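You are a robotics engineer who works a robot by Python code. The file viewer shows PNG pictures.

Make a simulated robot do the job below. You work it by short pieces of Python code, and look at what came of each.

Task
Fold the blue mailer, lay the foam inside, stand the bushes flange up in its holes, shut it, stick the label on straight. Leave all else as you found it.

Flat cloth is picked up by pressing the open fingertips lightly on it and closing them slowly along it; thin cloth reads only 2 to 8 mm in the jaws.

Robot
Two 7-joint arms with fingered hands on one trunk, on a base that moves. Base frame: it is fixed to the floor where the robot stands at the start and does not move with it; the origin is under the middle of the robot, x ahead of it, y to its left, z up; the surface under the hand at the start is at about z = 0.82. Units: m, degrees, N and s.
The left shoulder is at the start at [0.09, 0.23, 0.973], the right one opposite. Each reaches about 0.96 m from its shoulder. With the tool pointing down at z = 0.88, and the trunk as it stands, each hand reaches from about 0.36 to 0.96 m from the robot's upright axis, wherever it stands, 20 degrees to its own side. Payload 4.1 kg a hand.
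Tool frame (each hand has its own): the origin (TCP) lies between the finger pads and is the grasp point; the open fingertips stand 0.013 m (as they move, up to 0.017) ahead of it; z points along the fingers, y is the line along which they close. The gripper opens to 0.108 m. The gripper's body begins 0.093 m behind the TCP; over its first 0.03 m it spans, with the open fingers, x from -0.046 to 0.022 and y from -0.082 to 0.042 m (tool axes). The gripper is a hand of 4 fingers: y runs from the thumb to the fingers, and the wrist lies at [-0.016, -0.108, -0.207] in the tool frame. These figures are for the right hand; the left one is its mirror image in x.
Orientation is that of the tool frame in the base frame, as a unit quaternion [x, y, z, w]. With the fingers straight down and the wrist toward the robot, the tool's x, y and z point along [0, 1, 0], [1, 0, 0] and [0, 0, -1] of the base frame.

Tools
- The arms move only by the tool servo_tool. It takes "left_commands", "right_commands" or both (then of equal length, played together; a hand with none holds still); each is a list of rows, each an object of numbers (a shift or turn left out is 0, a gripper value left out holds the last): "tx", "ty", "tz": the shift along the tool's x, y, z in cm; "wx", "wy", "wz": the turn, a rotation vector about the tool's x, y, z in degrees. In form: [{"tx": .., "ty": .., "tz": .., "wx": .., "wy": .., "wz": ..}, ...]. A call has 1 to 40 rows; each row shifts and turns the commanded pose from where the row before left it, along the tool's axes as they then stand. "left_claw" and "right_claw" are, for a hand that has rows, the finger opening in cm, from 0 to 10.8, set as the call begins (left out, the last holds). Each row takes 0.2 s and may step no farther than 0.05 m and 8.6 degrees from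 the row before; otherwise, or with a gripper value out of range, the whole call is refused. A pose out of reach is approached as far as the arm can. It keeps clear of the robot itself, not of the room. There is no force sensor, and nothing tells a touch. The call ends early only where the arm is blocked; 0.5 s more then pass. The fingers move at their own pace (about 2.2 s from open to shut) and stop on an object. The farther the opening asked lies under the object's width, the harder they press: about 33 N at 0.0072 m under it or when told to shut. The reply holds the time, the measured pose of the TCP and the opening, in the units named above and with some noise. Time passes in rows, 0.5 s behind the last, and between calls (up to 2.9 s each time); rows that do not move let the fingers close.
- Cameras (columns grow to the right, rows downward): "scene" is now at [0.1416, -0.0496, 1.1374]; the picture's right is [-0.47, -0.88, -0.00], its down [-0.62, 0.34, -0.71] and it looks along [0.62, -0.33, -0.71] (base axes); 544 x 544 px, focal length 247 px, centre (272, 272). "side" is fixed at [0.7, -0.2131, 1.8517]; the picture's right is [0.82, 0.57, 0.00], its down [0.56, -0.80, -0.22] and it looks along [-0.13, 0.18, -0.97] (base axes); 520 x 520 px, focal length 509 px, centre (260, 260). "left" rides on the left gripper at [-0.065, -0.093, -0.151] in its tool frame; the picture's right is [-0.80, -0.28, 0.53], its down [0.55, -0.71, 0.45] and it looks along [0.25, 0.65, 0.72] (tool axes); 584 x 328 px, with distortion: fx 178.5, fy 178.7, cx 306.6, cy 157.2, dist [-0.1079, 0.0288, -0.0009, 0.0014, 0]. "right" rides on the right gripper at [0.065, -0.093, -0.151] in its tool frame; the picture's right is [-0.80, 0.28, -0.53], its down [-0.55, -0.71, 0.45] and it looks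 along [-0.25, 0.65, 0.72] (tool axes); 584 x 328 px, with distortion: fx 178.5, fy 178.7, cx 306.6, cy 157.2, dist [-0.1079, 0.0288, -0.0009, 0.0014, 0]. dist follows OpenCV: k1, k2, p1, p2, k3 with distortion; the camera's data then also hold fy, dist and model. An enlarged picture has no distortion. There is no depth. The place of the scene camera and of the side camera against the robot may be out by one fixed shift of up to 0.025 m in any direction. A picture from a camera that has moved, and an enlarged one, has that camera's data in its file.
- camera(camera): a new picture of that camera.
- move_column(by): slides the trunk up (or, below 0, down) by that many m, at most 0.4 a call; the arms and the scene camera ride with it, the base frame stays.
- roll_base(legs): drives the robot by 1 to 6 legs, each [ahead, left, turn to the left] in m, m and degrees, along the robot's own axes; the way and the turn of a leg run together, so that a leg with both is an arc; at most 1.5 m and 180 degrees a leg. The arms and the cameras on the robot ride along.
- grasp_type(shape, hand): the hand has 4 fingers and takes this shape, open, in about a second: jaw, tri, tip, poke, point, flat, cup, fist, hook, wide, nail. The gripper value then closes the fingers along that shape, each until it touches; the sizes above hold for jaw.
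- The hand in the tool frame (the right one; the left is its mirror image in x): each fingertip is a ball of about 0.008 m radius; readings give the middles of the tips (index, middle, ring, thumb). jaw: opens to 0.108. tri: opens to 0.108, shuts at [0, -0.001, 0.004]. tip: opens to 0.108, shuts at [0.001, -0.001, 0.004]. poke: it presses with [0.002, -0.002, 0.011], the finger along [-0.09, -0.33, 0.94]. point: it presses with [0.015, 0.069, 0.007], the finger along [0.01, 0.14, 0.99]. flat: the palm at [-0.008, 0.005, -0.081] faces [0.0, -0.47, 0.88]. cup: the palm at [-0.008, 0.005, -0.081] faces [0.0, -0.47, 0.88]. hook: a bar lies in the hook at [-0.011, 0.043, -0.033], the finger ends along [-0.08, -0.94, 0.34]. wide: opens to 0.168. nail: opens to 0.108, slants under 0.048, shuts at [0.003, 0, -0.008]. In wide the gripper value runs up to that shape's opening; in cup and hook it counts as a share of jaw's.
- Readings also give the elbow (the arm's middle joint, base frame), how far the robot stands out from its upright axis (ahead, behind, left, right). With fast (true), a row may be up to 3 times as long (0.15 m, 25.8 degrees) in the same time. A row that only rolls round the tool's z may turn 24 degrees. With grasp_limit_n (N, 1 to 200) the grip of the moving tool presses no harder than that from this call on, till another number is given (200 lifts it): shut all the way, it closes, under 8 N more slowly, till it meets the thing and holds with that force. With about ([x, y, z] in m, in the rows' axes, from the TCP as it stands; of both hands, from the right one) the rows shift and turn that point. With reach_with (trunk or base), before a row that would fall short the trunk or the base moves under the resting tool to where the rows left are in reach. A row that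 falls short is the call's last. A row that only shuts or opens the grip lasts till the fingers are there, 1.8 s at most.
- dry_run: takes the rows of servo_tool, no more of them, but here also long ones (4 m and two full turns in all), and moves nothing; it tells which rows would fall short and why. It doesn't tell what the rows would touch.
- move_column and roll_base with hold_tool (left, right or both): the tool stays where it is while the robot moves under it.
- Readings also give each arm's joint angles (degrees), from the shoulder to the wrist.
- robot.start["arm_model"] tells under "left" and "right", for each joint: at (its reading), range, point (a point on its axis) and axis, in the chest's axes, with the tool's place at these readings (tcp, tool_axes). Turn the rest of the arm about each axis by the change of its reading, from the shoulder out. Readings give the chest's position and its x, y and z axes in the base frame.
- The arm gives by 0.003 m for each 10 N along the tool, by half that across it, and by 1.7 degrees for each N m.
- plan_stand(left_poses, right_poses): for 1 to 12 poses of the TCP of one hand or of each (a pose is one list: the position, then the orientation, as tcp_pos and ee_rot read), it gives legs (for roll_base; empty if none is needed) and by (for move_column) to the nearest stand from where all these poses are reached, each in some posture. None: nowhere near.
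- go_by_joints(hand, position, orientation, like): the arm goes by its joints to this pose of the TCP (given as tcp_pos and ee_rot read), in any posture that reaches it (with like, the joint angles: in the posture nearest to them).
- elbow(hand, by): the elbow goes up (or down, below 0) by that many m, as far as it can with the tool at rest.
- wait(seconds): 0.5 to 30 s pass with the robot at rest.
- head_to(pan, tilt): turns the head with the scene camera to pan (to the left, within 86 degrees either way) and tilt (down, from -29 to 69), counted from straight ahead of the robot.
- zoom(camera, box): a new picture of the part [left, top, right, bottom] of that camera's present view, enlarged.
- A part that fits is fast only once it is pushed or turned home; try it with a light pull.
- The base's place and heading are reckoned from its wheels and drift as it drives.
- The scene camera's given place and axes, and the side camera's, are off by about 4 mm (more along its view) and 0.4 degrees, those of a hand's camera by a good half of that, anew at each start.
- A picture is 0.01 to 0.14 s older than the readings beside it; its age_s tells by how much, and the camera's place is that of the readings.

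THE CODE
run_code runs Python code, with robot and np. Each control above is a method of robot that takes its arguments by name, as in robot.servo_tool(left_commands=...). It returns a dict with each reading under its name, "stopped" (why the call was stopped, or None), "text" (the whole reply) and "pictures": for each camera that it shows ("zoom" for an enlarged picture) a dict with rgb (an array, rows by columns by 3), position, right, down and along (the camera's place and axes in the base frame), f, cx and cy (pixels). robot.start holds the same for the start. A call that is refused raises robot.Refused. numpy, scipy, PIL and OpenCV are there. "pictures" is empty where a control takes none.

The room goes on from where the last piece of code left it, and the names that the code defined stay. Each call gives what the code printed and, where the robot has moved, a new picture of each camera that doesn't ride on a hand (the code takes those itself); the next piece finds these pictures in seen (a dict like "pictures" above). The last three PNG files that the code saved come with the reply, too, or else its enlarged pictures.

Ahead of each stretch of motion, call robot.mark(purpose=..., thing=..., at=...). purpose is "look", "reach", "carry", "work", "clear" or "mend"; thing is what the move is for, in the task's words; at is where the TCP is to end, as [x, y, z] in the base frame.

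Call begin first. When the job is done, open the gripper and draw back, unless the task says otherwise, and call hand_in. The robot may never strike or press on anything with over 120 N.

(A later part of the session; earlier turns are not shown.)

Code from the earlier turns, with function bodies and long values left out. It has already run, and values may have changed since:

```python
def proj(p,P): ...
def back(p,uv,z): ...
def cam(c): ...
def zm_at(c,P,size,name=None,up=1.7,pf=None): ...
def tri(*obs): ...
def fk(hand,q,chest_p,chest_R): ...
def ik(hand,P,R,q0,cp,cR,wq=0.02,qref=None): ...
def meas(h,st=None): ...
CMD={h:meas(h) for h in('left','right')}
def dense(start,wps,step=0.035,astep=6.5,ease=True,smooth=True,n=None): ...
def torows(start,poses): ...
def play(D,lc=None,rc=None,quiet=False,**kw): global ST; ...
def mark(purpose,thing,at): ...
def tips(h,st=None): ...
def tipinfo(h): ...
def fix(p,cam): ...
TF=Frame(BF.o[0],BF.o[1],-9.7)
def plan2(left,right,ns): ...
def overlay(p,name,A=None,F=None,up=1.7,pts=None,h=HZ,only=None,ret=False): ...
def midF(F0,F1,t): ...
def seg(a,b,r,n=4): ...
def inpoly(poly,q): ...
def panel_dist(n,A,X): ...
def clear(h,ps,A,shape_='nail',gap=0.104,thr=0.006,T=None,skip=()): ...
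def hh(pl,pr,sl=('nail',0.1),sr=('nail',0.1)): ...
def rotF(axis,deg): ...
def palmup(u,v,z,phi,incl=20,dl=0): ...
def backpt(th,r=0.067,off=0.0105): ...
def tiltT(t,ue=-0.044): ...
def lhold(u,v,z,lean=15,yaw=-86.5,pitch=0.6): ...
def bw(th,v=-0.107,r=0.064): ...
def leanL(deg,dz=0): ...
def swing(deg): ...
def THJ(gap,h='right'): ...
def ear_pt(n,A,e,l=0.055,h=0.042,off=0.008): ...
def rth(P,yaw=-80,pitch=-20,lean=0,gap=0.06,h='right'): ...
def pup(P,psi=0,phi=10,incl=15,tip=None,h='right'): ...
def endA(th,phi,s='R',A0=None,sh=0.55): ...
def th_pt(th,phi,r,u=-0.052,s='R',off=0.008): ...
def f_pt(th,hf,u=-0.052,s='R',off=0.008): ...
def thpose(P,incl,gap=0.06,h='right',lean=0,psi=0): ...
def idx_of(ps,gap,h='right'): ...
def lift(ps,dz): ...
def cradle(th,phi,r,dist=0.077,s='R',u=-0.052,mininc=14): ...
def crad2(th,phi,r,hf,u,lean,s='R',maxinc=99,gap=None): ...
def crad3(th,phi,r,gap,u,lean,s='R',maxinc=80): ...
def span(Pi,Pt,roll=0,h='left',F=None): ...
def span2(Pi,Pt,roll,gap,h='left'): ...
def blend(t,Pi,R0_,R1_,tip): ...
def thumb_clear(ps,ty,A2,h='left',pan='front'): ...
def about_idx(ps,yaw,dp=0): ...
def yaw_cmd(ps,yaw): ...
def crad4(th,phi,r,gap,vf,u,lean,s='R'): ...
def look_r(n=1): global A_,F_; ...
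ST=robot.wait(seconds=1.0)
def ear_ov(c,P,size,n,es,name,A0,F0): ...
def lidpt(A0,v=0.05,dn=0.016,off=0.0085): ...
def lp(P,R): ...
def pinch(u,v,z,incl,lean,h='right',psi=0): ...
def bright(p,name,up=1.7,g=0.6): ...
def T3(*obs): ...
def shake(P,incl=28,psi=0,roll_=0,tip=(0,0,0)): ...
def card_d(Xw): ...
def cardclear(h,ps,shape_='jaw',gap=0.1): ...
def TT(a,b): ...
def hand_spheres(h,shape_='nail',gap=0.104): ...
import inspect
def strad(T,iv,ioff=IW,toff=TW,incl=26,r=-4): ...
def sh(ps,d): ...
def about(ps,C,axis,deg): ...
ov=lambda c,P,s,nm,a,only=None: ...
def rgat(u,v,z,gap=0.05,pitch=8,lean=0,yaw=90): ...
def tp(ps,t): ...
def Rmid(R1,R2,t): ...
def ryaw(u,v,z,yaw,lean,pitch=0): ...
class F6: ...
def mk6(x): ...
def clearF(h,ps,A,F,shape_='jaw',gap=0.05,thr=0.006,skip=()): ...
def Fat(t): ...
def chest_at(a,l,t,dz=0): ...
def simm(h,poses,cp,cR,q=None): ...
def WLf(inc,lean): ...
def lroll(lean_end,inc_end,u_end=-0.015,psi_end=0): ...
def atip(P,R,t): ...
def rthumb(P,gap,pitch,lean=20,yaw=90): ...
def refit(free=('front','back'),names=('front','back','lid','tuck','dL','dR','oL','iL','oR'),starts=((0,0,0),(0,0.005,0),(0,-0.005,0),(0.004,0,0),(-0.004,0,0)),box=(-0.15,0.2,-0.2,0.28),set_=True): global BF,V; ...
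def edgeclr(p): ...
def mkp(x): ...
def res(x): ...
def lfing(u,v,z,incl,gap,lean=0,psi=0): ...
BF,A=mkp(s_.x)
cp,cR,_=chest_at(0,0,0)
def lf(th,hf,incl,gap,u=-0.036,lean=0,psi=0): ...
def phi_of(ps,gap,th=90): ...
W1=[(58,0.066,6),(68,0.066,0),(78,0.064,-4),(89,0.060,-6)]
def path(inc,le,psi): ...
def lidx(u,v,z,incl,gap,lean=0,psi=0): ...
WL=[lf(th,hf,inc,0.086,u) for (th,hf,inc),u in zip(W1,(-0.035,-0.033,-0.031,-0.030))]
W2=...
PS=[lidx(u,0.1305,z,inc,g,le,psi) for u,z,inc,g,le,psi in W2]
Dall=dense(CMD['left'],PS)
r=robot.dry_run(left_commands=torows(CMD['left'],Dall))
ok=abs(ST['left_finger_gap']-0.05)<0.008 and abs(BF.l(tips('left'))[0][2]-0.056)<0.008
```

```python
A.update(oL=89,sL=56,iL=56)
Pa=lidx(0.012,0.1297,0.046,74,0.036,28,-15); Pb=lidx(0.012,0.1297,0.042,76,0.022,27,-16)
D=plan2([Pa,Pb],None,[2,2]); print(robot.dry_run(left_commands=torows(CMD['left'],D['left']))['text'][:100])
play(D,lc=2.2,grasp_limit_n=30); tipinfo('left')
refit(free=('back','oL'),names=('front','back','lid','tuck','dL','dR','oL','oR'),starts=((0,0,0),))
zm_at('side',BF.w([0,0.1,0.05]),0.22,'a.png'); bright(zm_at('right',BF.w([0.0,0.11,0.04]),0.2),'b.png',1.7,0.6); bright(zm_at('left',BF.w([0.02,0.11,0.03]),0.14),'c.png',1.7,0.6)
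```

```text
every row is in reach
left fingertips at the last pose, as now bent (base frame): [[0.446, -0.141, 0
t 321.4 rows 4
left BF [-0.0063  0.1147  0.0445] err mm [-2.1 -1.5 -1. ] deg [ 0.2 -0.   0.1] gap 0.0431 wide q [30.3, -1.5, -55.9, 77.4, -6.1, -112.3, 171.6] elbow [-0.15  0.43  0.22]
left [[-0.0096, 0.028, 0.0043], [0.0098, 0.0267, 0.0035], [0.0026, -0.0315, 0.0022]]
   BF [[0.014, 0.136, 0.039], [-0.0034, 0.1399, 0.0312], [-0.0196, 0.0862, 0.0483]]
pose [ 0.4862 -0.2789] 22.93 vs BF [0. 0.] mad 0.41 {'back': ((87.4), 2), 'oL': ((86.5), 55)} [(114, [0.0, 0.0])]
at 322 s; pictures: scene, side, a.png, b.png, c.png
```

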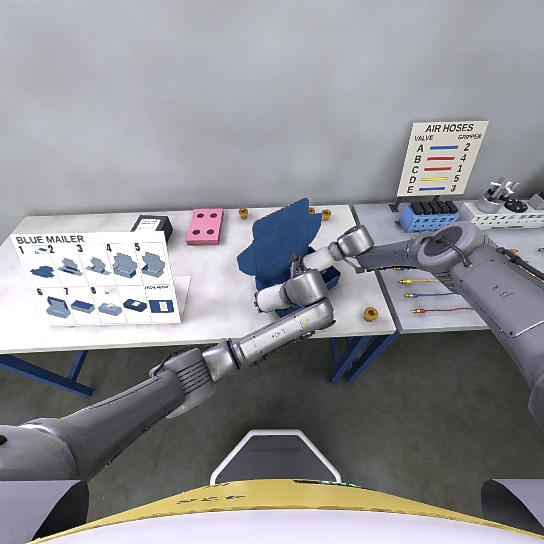

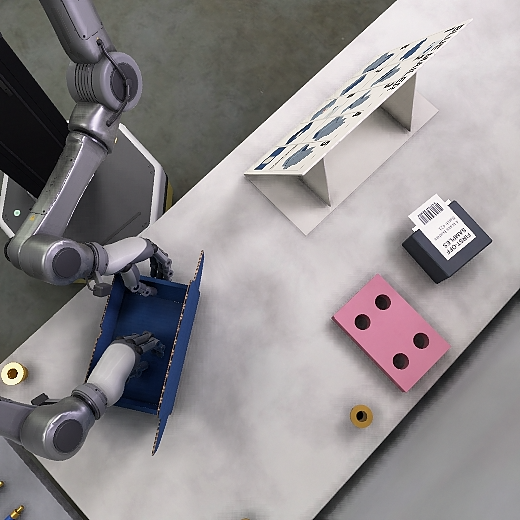

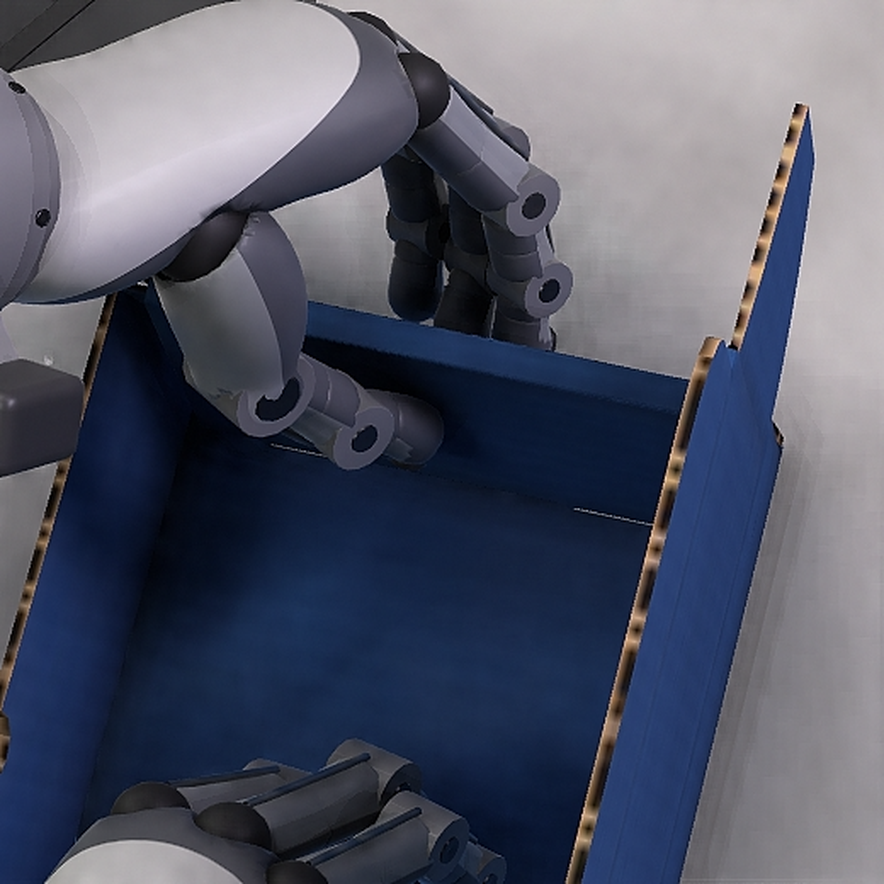

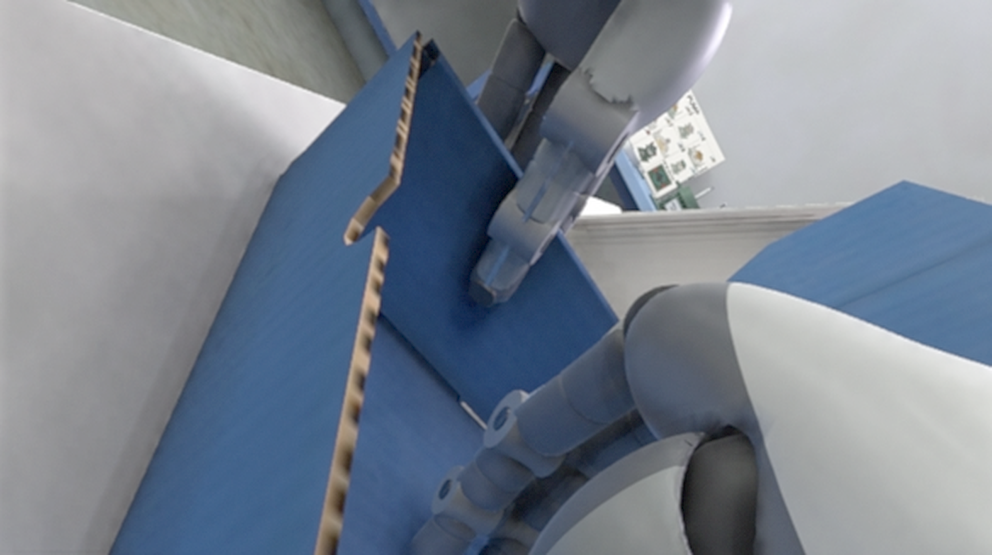

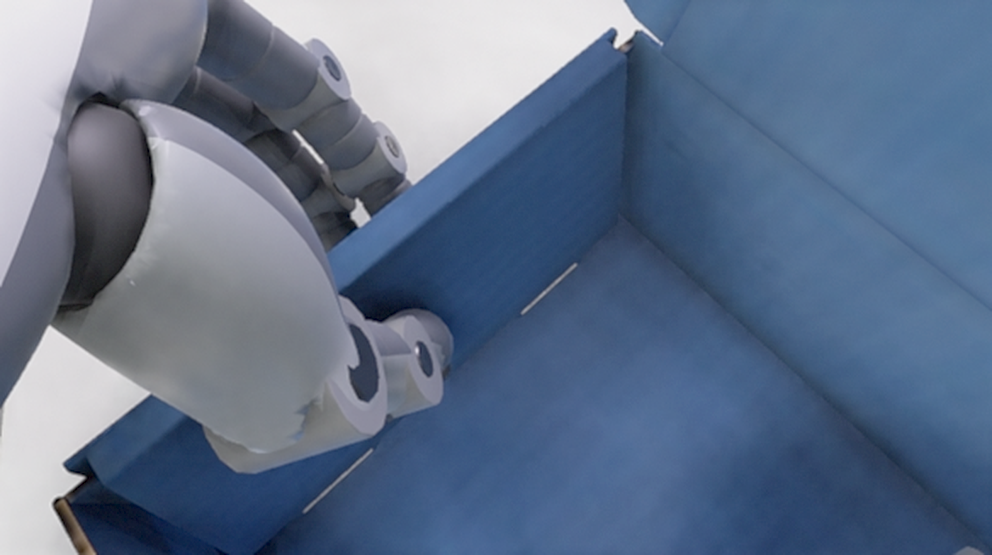

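```python
pa=zm_at('left',BF.w([0.055,0.105,0.035]),0.08); pb=zm_at('side',BF.w([0.0,0.105,0.03]),0.18); pc=zm_at('right',BF.w([0.0,0.10,0.01]),0.07)
for p,nm in((pa,'a.png'),(pb,'b.png'),(pc,'c.png')):
    p2=dict(p); p2['rgb']=np.clip((np.asarray(p['rgb'])/255.)**0.6*255,0,255); overlay(p2,nm,{**A,'oL':87,'sL':80,'iL':85},BF,h=0,only=['iL','oL'],pts=BF.w([[0.026,0.112,0.0027],[0.054,0.112,0.0027],[-0.026,0.112,0.0027],[-0.054,0.112,0.0027]]))
```

```text
at 322 s; pictures: a.png, b.png, c.png
```

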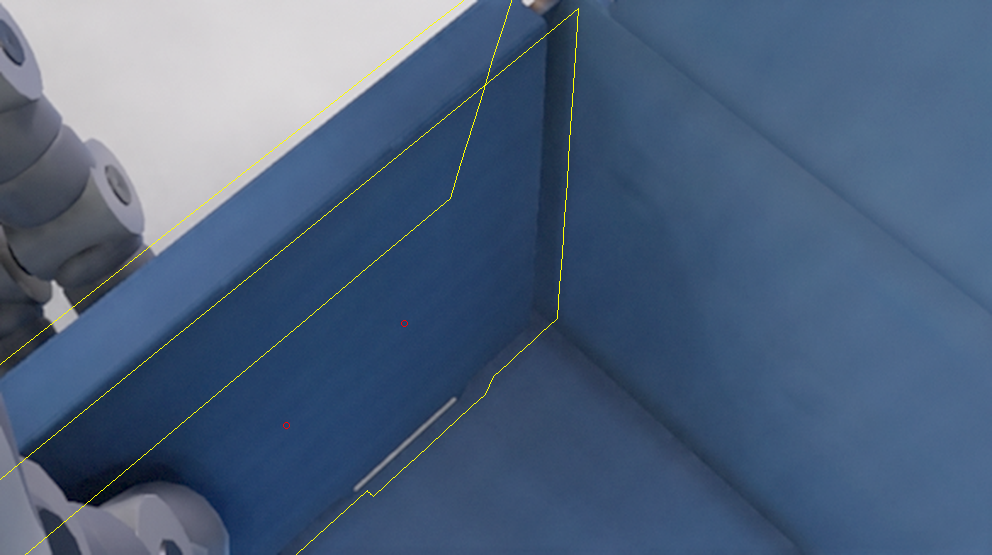

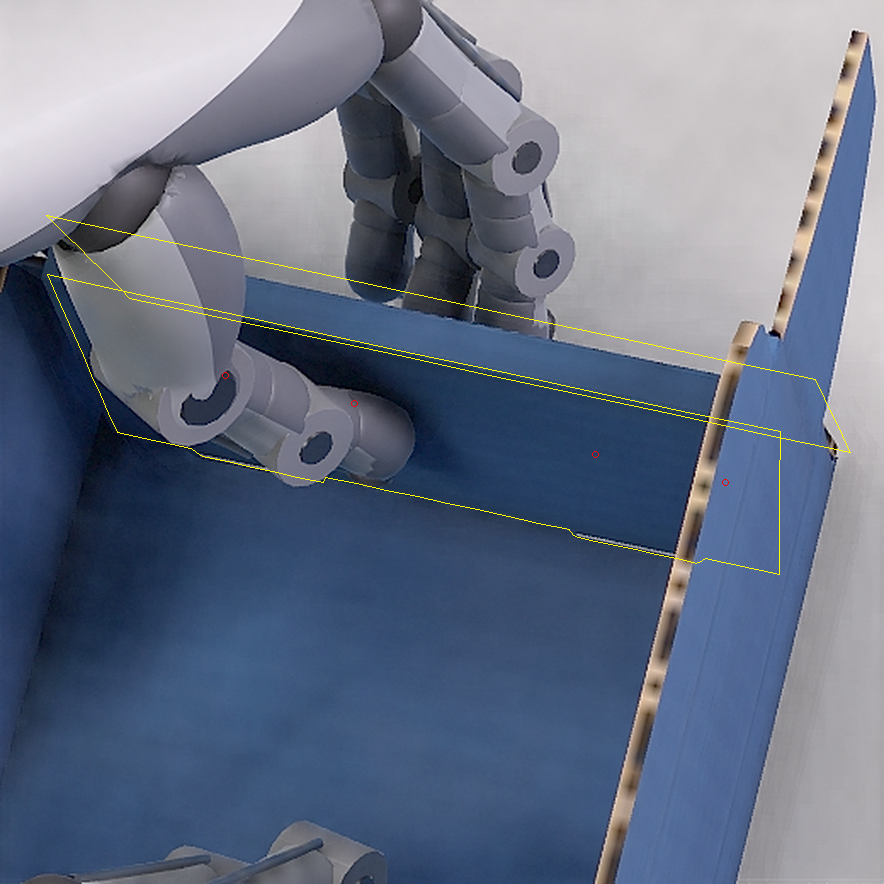

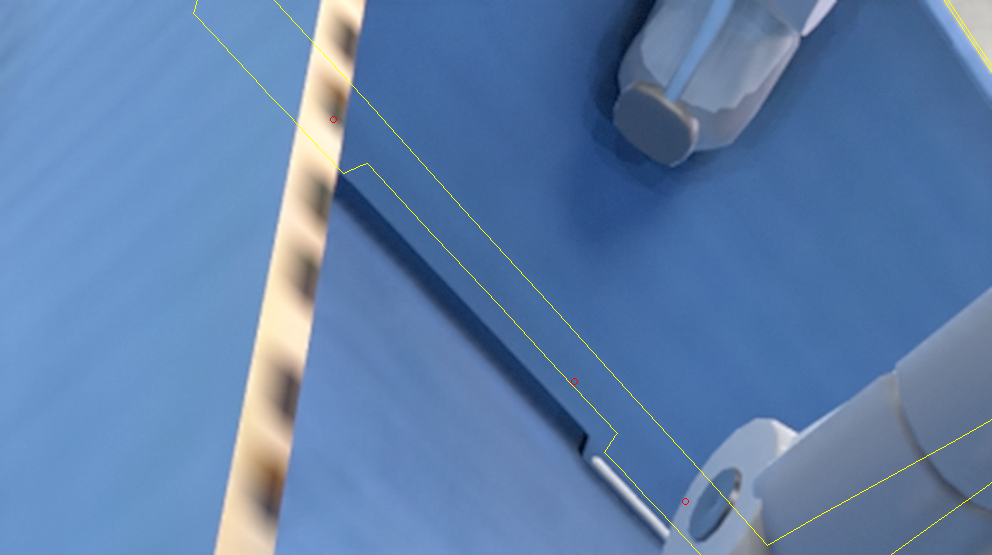

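```python
Pc=lidx(0.012,0.1297,0.045,76,0.010,27,-16)
print(BF.l(Pc[0]),BF.l(CMD['left'][0]))
play(plan2([Pc],None,[5]),lc=0,grasp_limit_n=40); tipinfo('left')
pa=zm_at('left',BF.w([0.03,0.105,0.03]),0.11); pb=zm_at('side',BF.w([0.0,0.105,0.03]),0.18); pc=zm_at('right',BF.w([0.0,0.10,0.03]),0.13)
bright(pa,'a.png',1.7,0.6); bright(pb,'b.png',1.7,0.6); bright(pc,'c.png',1.7,0.6)
```

```text
[-0.002   0.1216  0.0472] [-0.0044  0.1161  0.0455]
t 323.9 rows 5
left BF [-0.0043  0.1188  0.0452] err mm [-2.3 -2.8 -2. ] deg [ 0.   0.  -0.3] gap 0.0157 wide q [29.3, -1.7, -54.4, 77.9, -7.7, -112.5, 170.2] elbow [-0.16  0.44  0.21]
left [[-0.009, 0.016, 0.0036], [0.009, 0.013, 0.0029], [0.0002, -0.017, 0.0027]]
   BF [[0.0107, 0.1298, 0.0427], [-0.0061, 0.1317, 0.0358], [-0.0097, 0.1025, 0.0465]]
at 324 s; pictures: scene, side, a.png, b.png, c.png
```

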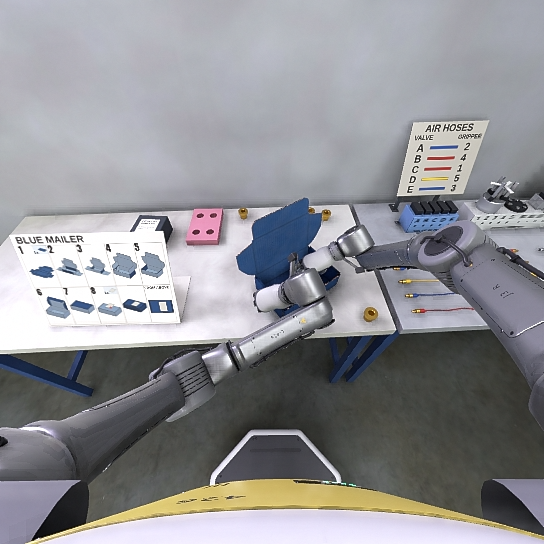

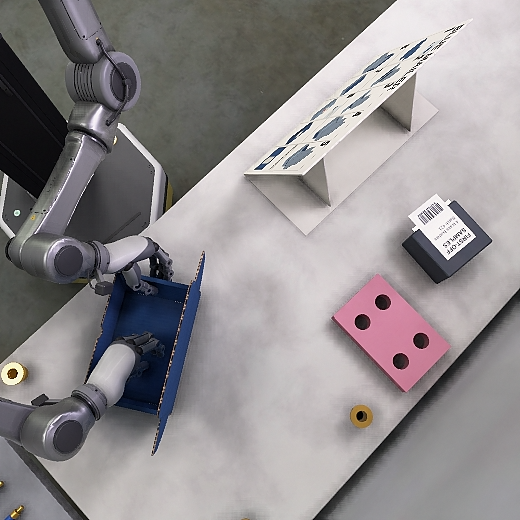

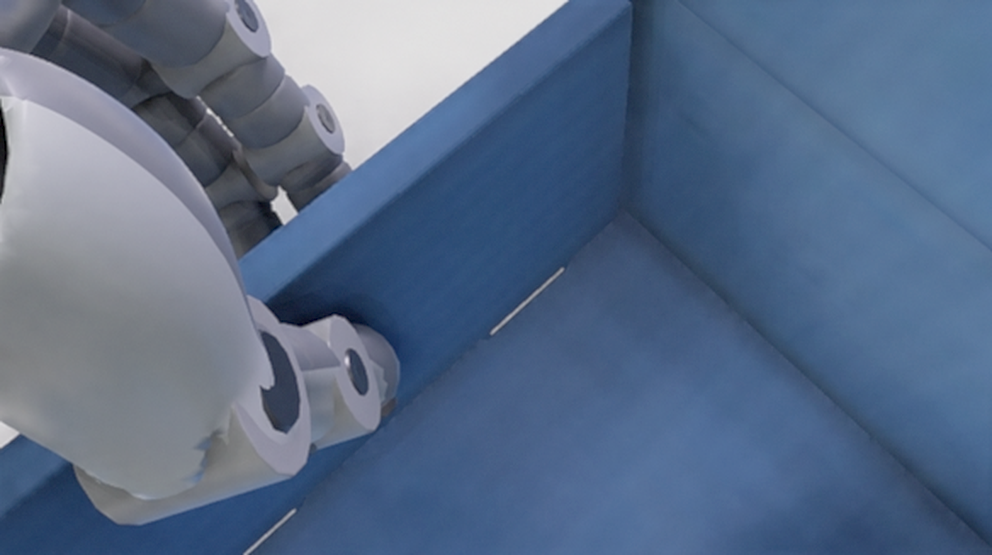

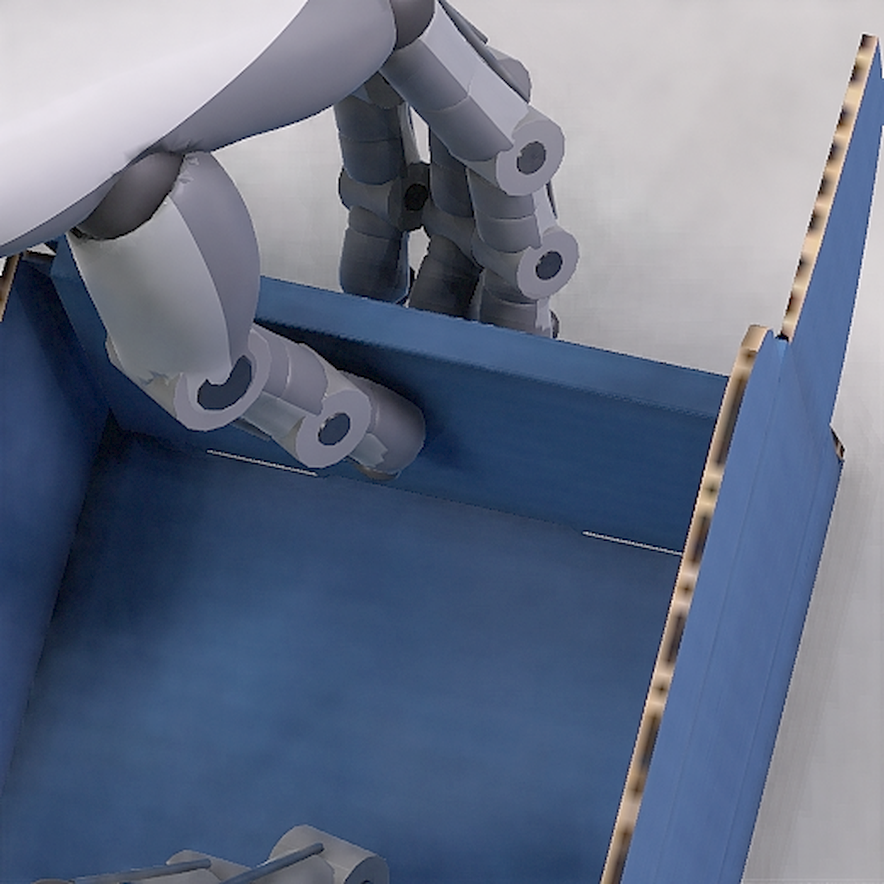

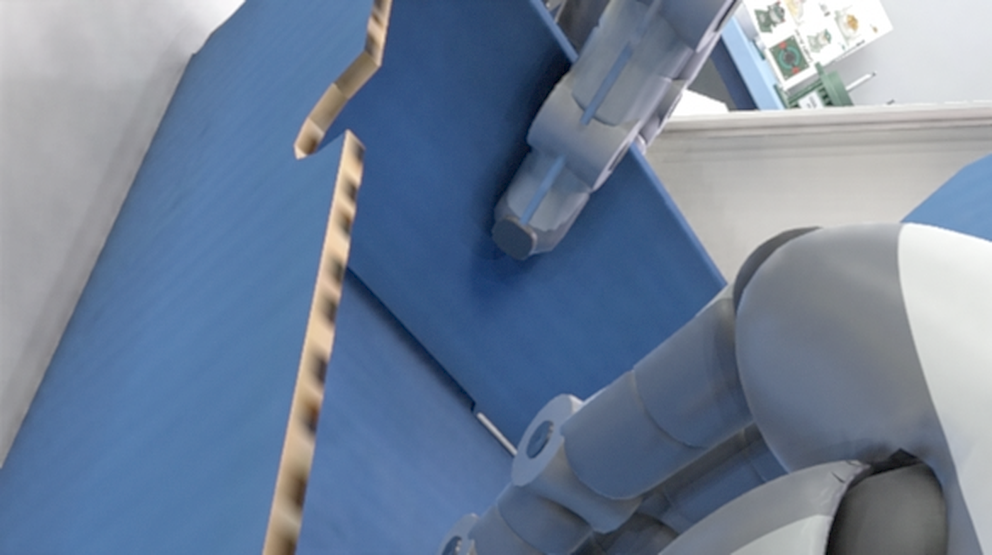

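```python
Ci=BF.l(tips('left'))[0]
pl=about(CMD['left'],[Ci[0],0.124,Ci[2]],[1,0,0],-10); pl=sh(pl,[0,-0.001,0.002])
print(tp(CMD['left'],THJ(0.015,'left')),tp(pl,THJ(0.015,'left')),simm('left',[pl],cp,cR))
play(plan2([pl],None,[4])); tipinfo('left')
pa=zm_at('left',BF.w([0.03,0.105,0.03]),0.11); pb=zm_at('side',BF.w([0.0,0.105,0.03]),0.18); pc=zm_at('right',BF.w([0.0,0.10,0.03]),0.13)
bright(pa,'a.png',1.7,0.6); bright(pb,'b.png',1.7,0.6); bright(pc,'c.png',1.7,0.6)
```

```text
[-0.0064  0.1067  0.048 ] [-0.0064  0.1069  0.0529] (2, 7, np.float64(0.0), np.float64(0.2), array([  24.,   -1.,  -51.,   83.,  -13., -105.,  170.]))
t 325.2 rows 4
left BF [-0.0016  0.1201  0.0465] err mm [ 0.4 -1.4 -3. ] deg [-1.6  0.2 -0.2] gap 0.0161 wide q [23.5, -1.5, -50.5, 83.0, -14.1, -106.0, 169.6] elbow [-0.18  0.46  0.2 ]
left [[-0.0079, 0.0146, 0.0031], [0.009, 0.013, 0.0029], [0.0001, -0.0153, 0.0021]]
   BF [[0.0116, 0.1299, 0.0428], [-0.0035, 0.1314, 0.0353], [-0.0064, 0.1058, 0.0501]]
at 325 s; pictures: scene, side, a.png, b.png, c.png
```

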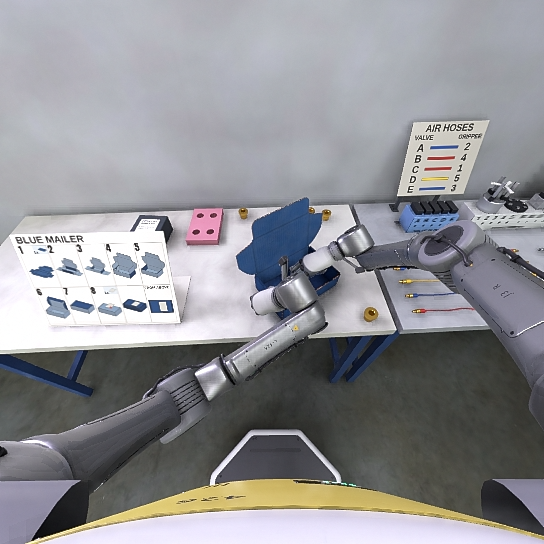

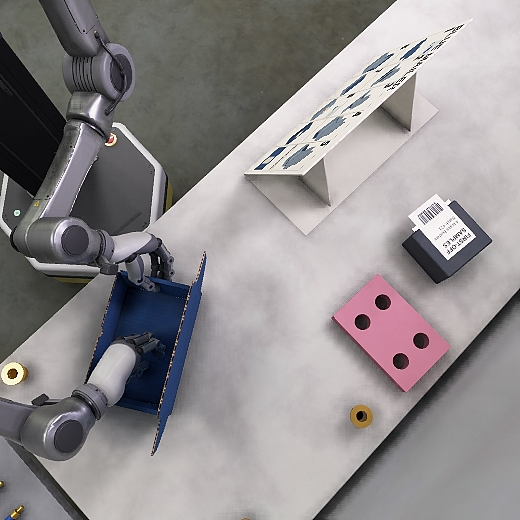

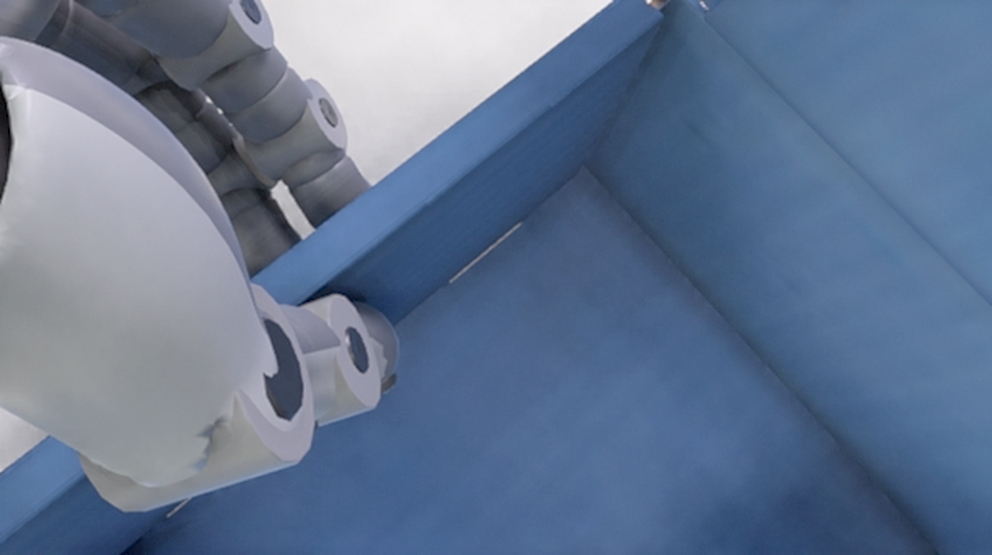

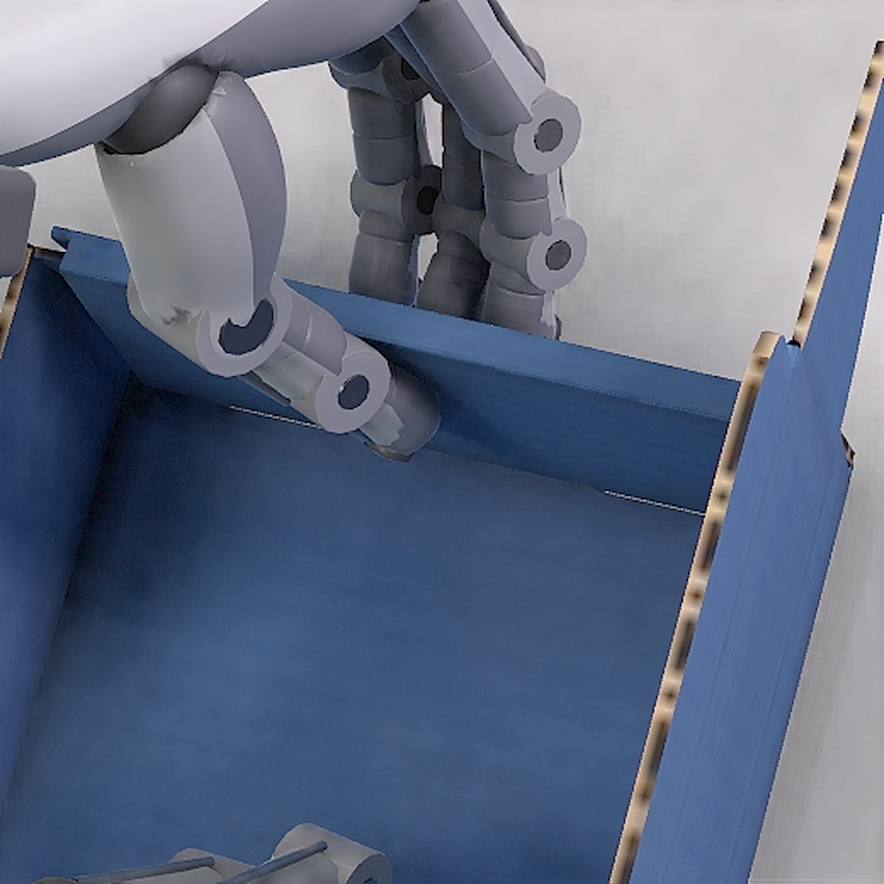

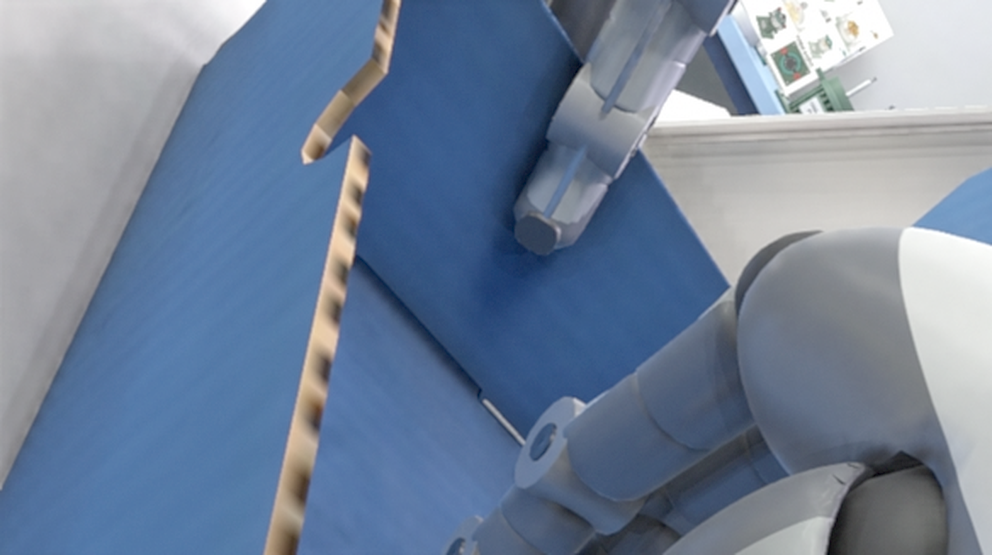

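```python
Pd=lidx(0.011,0.1300,0.0325,78,0.016,26,-17)
print(tp(Pd,THJ(0.016,'left')),tp(Pd,[0.028,0.016,0]),simm('left',[Pd],cp,cR),robot.dry_run(left_commands=torows(CMD['left'],[Pd]))['text'][:60])
mark('mend','mailer left inner panel',Pd[0])
play(plan2([sh(CMD['left'],[0,-0.001,-0.002]),Pd],None,[2,3]),lc=2.2); tipinfo('left')
play({'left':[Pd]*4},lc=0,grasp_limit_n=40); tipinfo('left')
pa=zm_at('left',BF.w([0.03,0.105,0.03]),0.11); pb=zm_at('side',BF.w([0.0,0.105,0.03]),0.18); pc=zm_at('right',BF.w([0.0,0.10,0.03]),0.13)
bright(pa,'a.png',1.7,0.6); bright(pb,'b.png',1.7,0.6); bright(pc,'c.png',1.7,0.6)
```

```text
[-0.0088  0.1037  0.0355] [-0.0222  0.141   0.0198] (5, 6, np.float64(0.0), np.float64(0.22), array([  28.,   -5.,  -52.,   72.,  -12., -110.,  167.])) every row is in reach
left fingertips at the last pose, as n
t 327.1 rows 5
left BF [-0.0047  0.1177  0.0385] err mm [-0.6 -1.4  3.4] deg [ 0.1 -0.5 -0.2] gap 0.022 wide q [30.2, -2.6, -54.9, 74.9, -7.2, -112.4, 170.1] elbow [-0.16  0.43  0.22]
left [[-0.0084, 0.0169, 0.0041], [0.009, 0.013, 0.0029], [-0.0006, -0.0163, 0.0016]]
   BF [[0.0102, 0.1296, 0.0355], [-0.0066, 0.1309, 0.0295], [-0.0097, 0.1022, 0.0405]]
t 328.6 rows 4
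left BF [-0.0052  0.1196  0.0361] err mm [-1.1  0.5  1. ] deg [-0.5 -0.1 -0.3] gap 0.0134 wide q [30.3, -2.8, -54.8, 74.2, -6.9, -112.5, 170.0] elbow [-0.16  0.43  0.22]
left [[-0.0079, 0.0141, 0.0025], [0.0107, 0.0108, 0.0027], [-0.0021, -0.0098, 0.0012]]
   BF [[0.0076, 0.1297, 0.0348], [-0.0095, 0.1314, 0.0271], [-0.0066, 0.1098, 0.0377]]
at 329 s; pictures: scene, side, a.png, b.png, c.png
```

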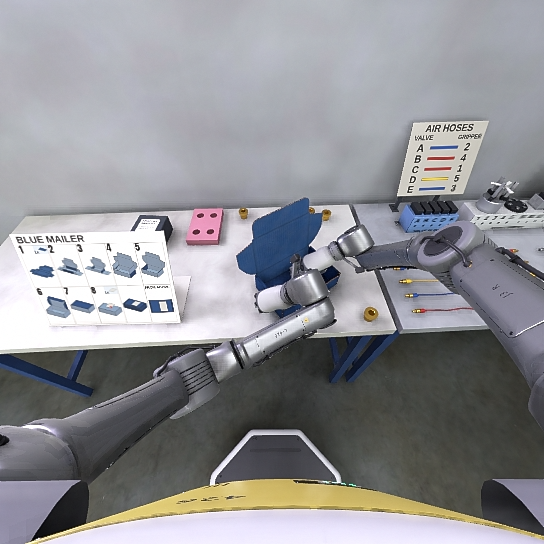

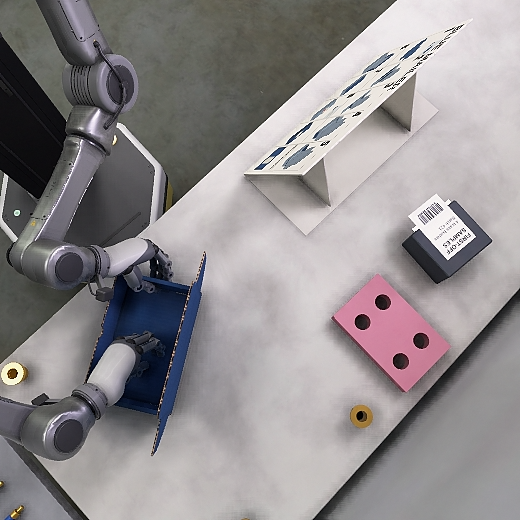

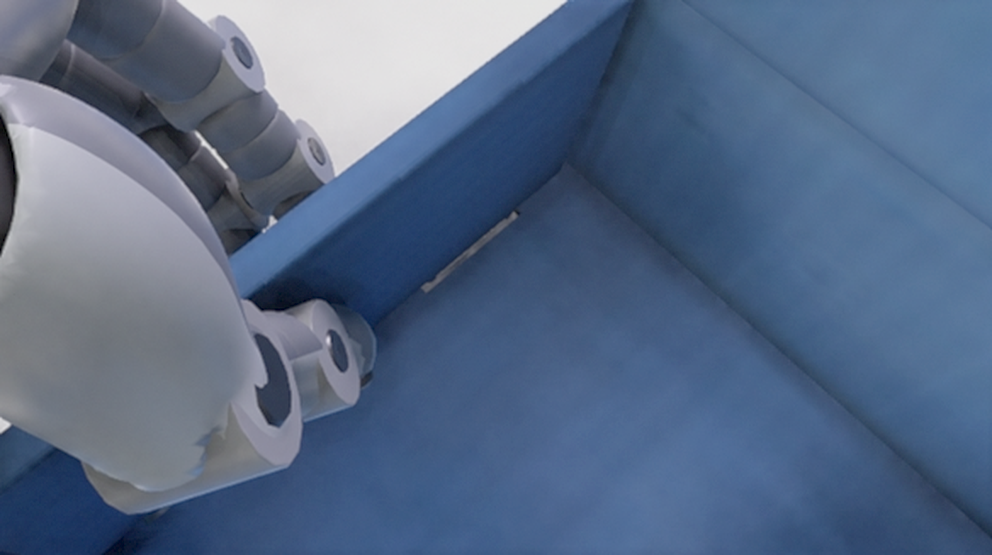

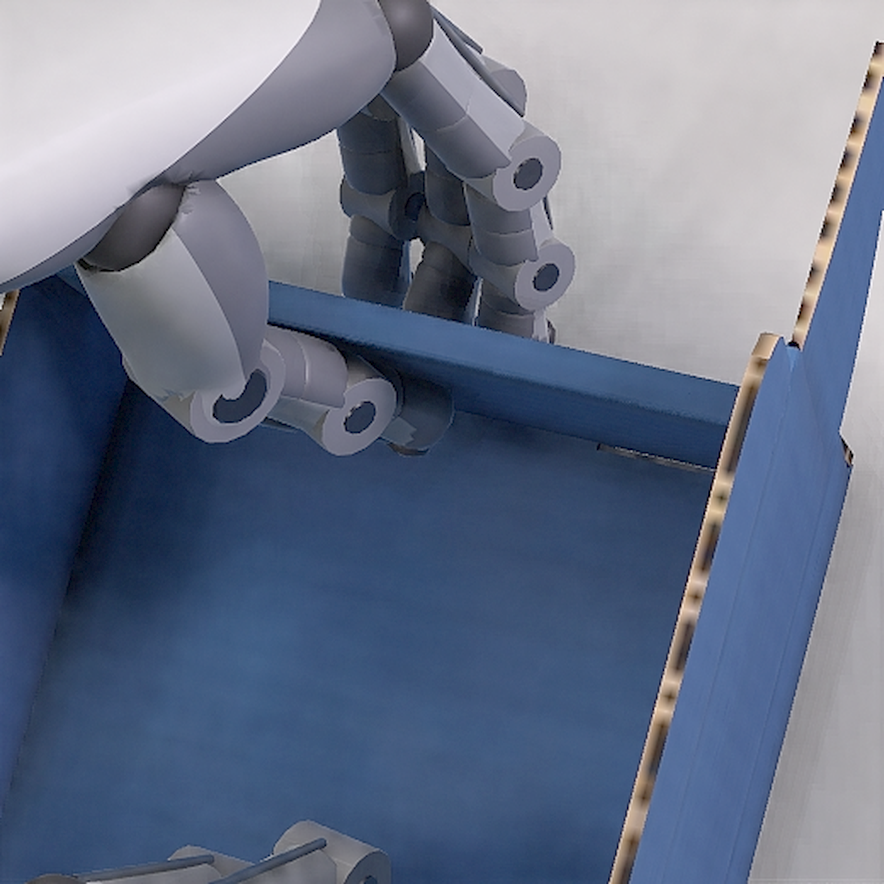

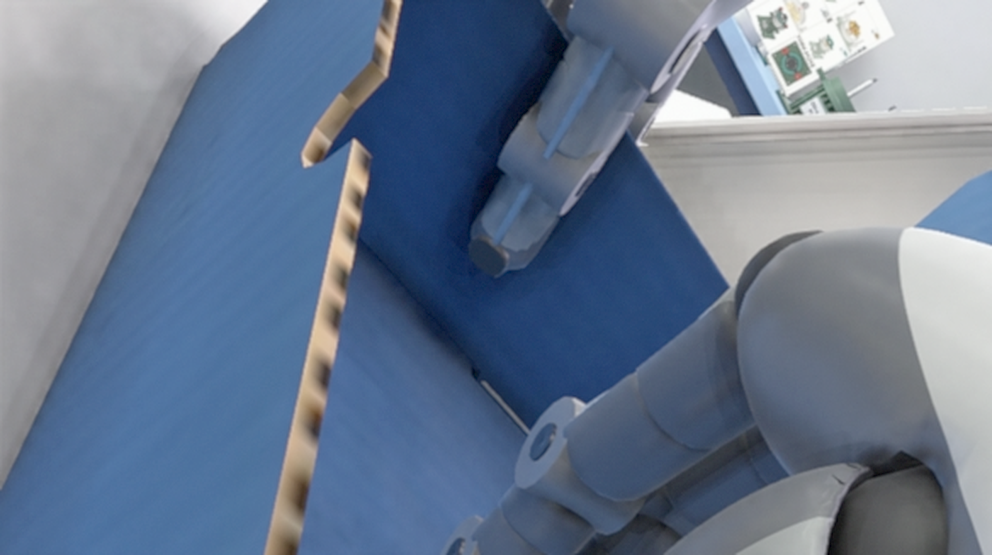

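```python
Ci=BF.l(tips('left'))[0]
pl=sh(about(CMD['left'],[Ci[0],0.126,Ci[2]],[1,0,0],3),[0,0.001,-0.003])
print(simm('left',[pl],cp,cR))
mark('work','mailer left inner panel',pl[0])
play(plan2([pl],None,[3])); tipinfo('left')
refit(free=('back',),names=('front','back','lid','tuck','dL','dR','oL','oR'),starts=((0,0,0),))
pa=zm_at('left',BF.w([0.04,0.112,0.004]),0.06); pb=zm_at('side',BF.w([0.0,0.105,0.03]),0.18); pc=zm_at('right',BF.w([0.03,0.11,0.004]),0.05)
bright(pa,'a.png',1.7,0.6); bright(pb,'b.png',1.7,0.6); bright(pc,'c.png',1.7,0.6)
pf=cam('scene')
for uv in((335,380),(350,380),(88,394),(20,362),(275,432),(250,433),(298,431),(212,478),(340,476)): print(uv,[TF.l(np.ravel(back(pf,uv,z))).round(2) for z in(0.02,0.3)])
```

```text
(3, 6, np.float64(0.0), np.float64(0.23), array([  32.,   -4.,  -55.,   70.,   -6., -112.,  169.]))
t 329.7 rows 3
left BF [-0.0042  0.1191  0.0361] err mm [-0.1 -1.   4.4] deg [-0.3  0.  -0.2] gap 0.0132 wide q [33.3, -1.9, -58.2, 72.6, -1.5, -114.4, 172.1] elbow [-0.14  0.42  0.23]
left [[-0.0079, 0.0141, 0.0025], [0.0099, 0.0096, 0.0024], [-0.0021, -0.0098, 0.0012]]
   BF [[0.0086, 0.1292, 0.0353], [-0.0084, 0.1301, 0.0285], [-0.0056, 0.1092, 0.0372]]
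pose [ 0.4855 -0.2784] 22.36 vs BF [-0.0005  0.0007] mad 0.6 {'back': ((86.9), 3)} [(6, [-0.5, 0.7])]
(335, 380) [array([-0.13, -0.3 , -0.8 ]), array([-0.2 , -0.23, -0.52])]
(350, 380) [array([-0.13, -0.39, -0.8 ]), array([-0.2 , -0.31, -0.52])]
(88, 394) [array([-0.13,  1.12, -0.8 ]), array([-0.19,  0.93, -0.52])]
(20, 362) [array([ 0.08,  1.61, -0.8 ]), array([-0.02,  1.33, -0.52])]
(275, 432) [array([-0.37,  0.06, -0.8 ]), array([-0.39,  0.07, -0.52])]
(250, 433) [array([-0.36,  0.19, -0.8 ]), array([-0.39,  0.17, -0.52])]
(298, 431) [array([-0.37, -0.06, -0.8 ]), array([-0.39, -0.03, -0.52])]
(212, 478) [array([-0.54,  0.38, -0.8 ]), array([-0.53,  0.32, -0.52])]
(340, 476) [array([-0.56, -0.24, -0.8 ]), array([-0.55, -0.18, -0.52])]
at 330 s; pictures: scene, side, a.png, b.png, c.png
```

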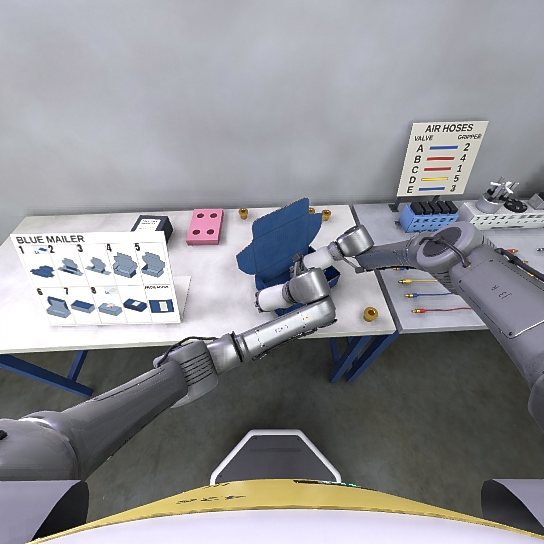

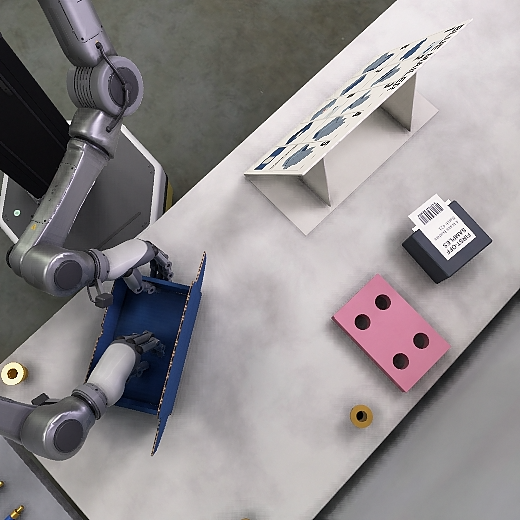

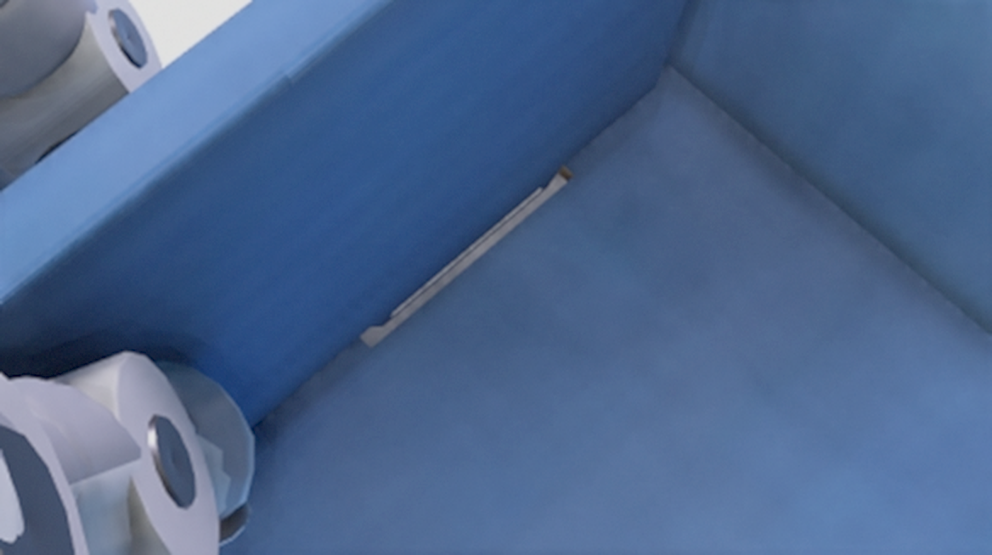

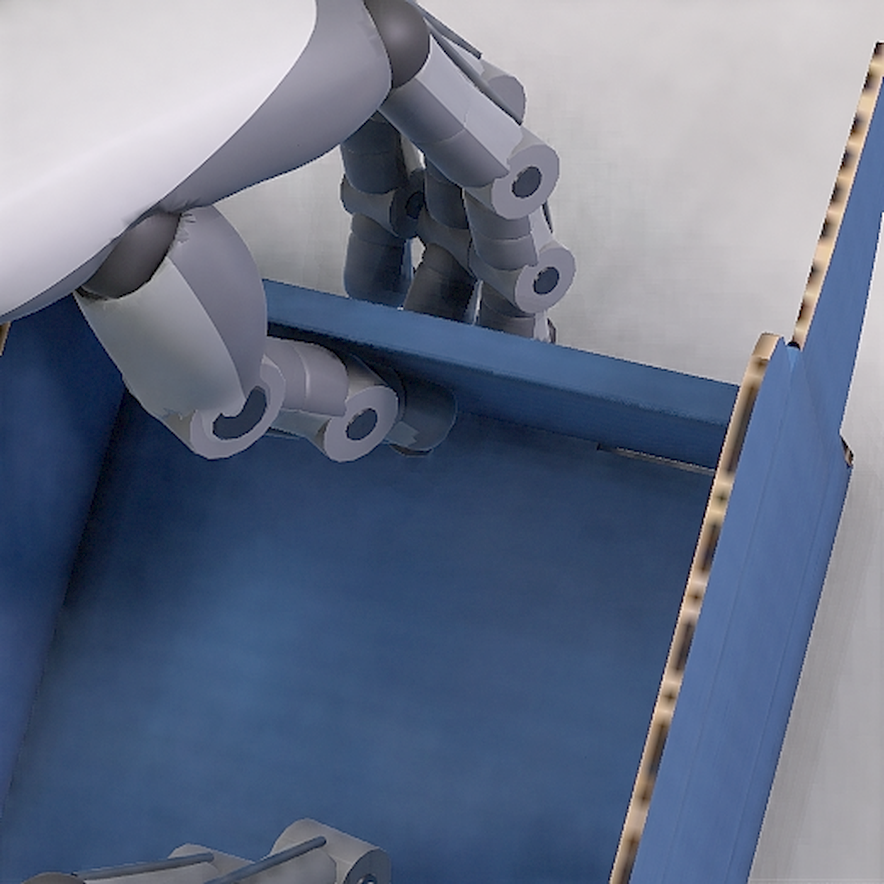

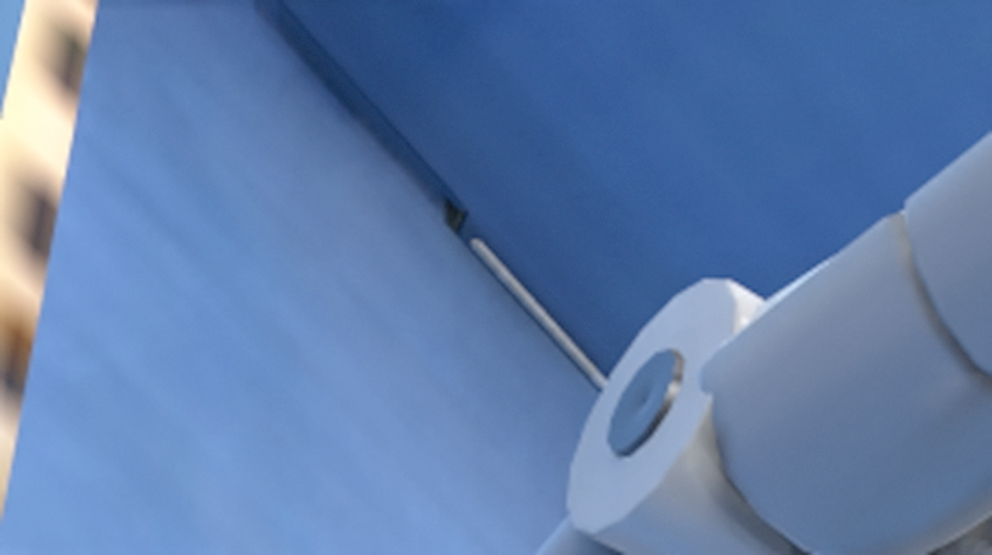

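```python
A.update(oL=90,sL=85,iL=94,eFL=90,eBL=90,back=86.3,front=86.3)
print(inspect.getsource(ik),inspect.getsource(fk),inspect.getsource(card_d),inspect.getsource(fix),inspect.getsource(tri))
p1=zm_at('scene',[0.83,-0.47,0.84],0.16,'a.png'); p2=cam('side'); print(proj(p2,np.array([[0.84,-0.44,0.857],[0.81,-0.505,0.857]])))
bright(cam('left'),'b.png',1.7,0.8); bright(cam('side'),'c.png',1.7,0.9)
```

```text
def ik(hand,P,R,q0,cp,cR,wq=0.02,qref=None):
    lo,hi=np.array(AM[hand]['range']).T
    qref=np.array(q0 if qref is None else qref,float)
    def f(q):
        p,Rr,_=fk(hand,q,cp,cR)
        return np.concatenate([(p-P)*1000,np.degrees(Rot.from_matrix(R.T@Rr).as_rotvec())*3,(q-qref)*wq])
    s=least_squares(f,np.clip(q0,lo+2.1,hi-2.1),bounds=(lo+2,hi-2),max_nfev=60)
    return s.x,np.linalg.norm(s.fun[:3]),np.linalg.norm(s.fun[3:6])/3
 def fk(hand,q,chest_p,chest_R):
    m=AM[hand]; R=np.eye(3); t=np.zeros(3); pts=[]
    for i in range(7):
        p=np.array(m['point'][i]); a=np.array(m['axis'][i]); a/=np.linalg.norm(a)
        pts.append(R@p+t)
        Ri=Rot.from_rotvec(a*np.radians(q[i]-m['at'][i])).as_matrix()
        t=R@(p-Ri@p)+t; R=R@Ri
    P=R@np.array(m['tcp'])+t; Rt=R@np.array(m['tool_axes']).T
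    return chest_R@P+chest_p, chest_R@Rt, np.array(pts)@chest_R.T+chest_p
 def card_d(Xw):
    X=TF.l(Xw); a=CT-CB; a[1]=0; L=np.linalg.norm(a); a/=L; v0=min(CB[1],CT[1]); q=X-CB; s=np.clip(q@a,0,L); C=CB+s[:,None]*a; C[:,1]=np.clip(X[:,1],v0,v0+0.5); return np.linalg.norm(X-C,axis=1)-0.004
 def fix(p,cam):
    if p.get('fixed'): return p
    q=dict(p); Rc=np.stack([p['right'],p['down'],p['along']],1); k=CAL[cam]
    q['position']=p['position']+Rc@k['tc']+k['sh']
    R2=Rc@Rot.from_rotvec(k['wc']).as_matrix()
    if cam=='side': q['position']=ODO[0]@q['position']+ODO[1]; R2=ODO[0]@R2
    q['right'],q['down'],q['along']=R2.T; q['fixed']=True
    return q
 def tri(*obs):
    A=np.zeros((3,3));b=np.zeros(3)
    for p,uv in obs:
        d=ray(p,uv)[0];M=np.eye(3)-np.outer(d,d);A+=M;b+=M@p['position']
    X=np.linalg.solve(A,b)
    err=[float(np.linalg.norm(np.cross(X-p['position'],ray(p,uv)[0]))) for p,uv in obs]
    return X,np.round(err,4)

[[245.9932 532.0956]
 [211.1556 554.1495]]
at 330 s; pictures: a.png, b.png, c.png
```

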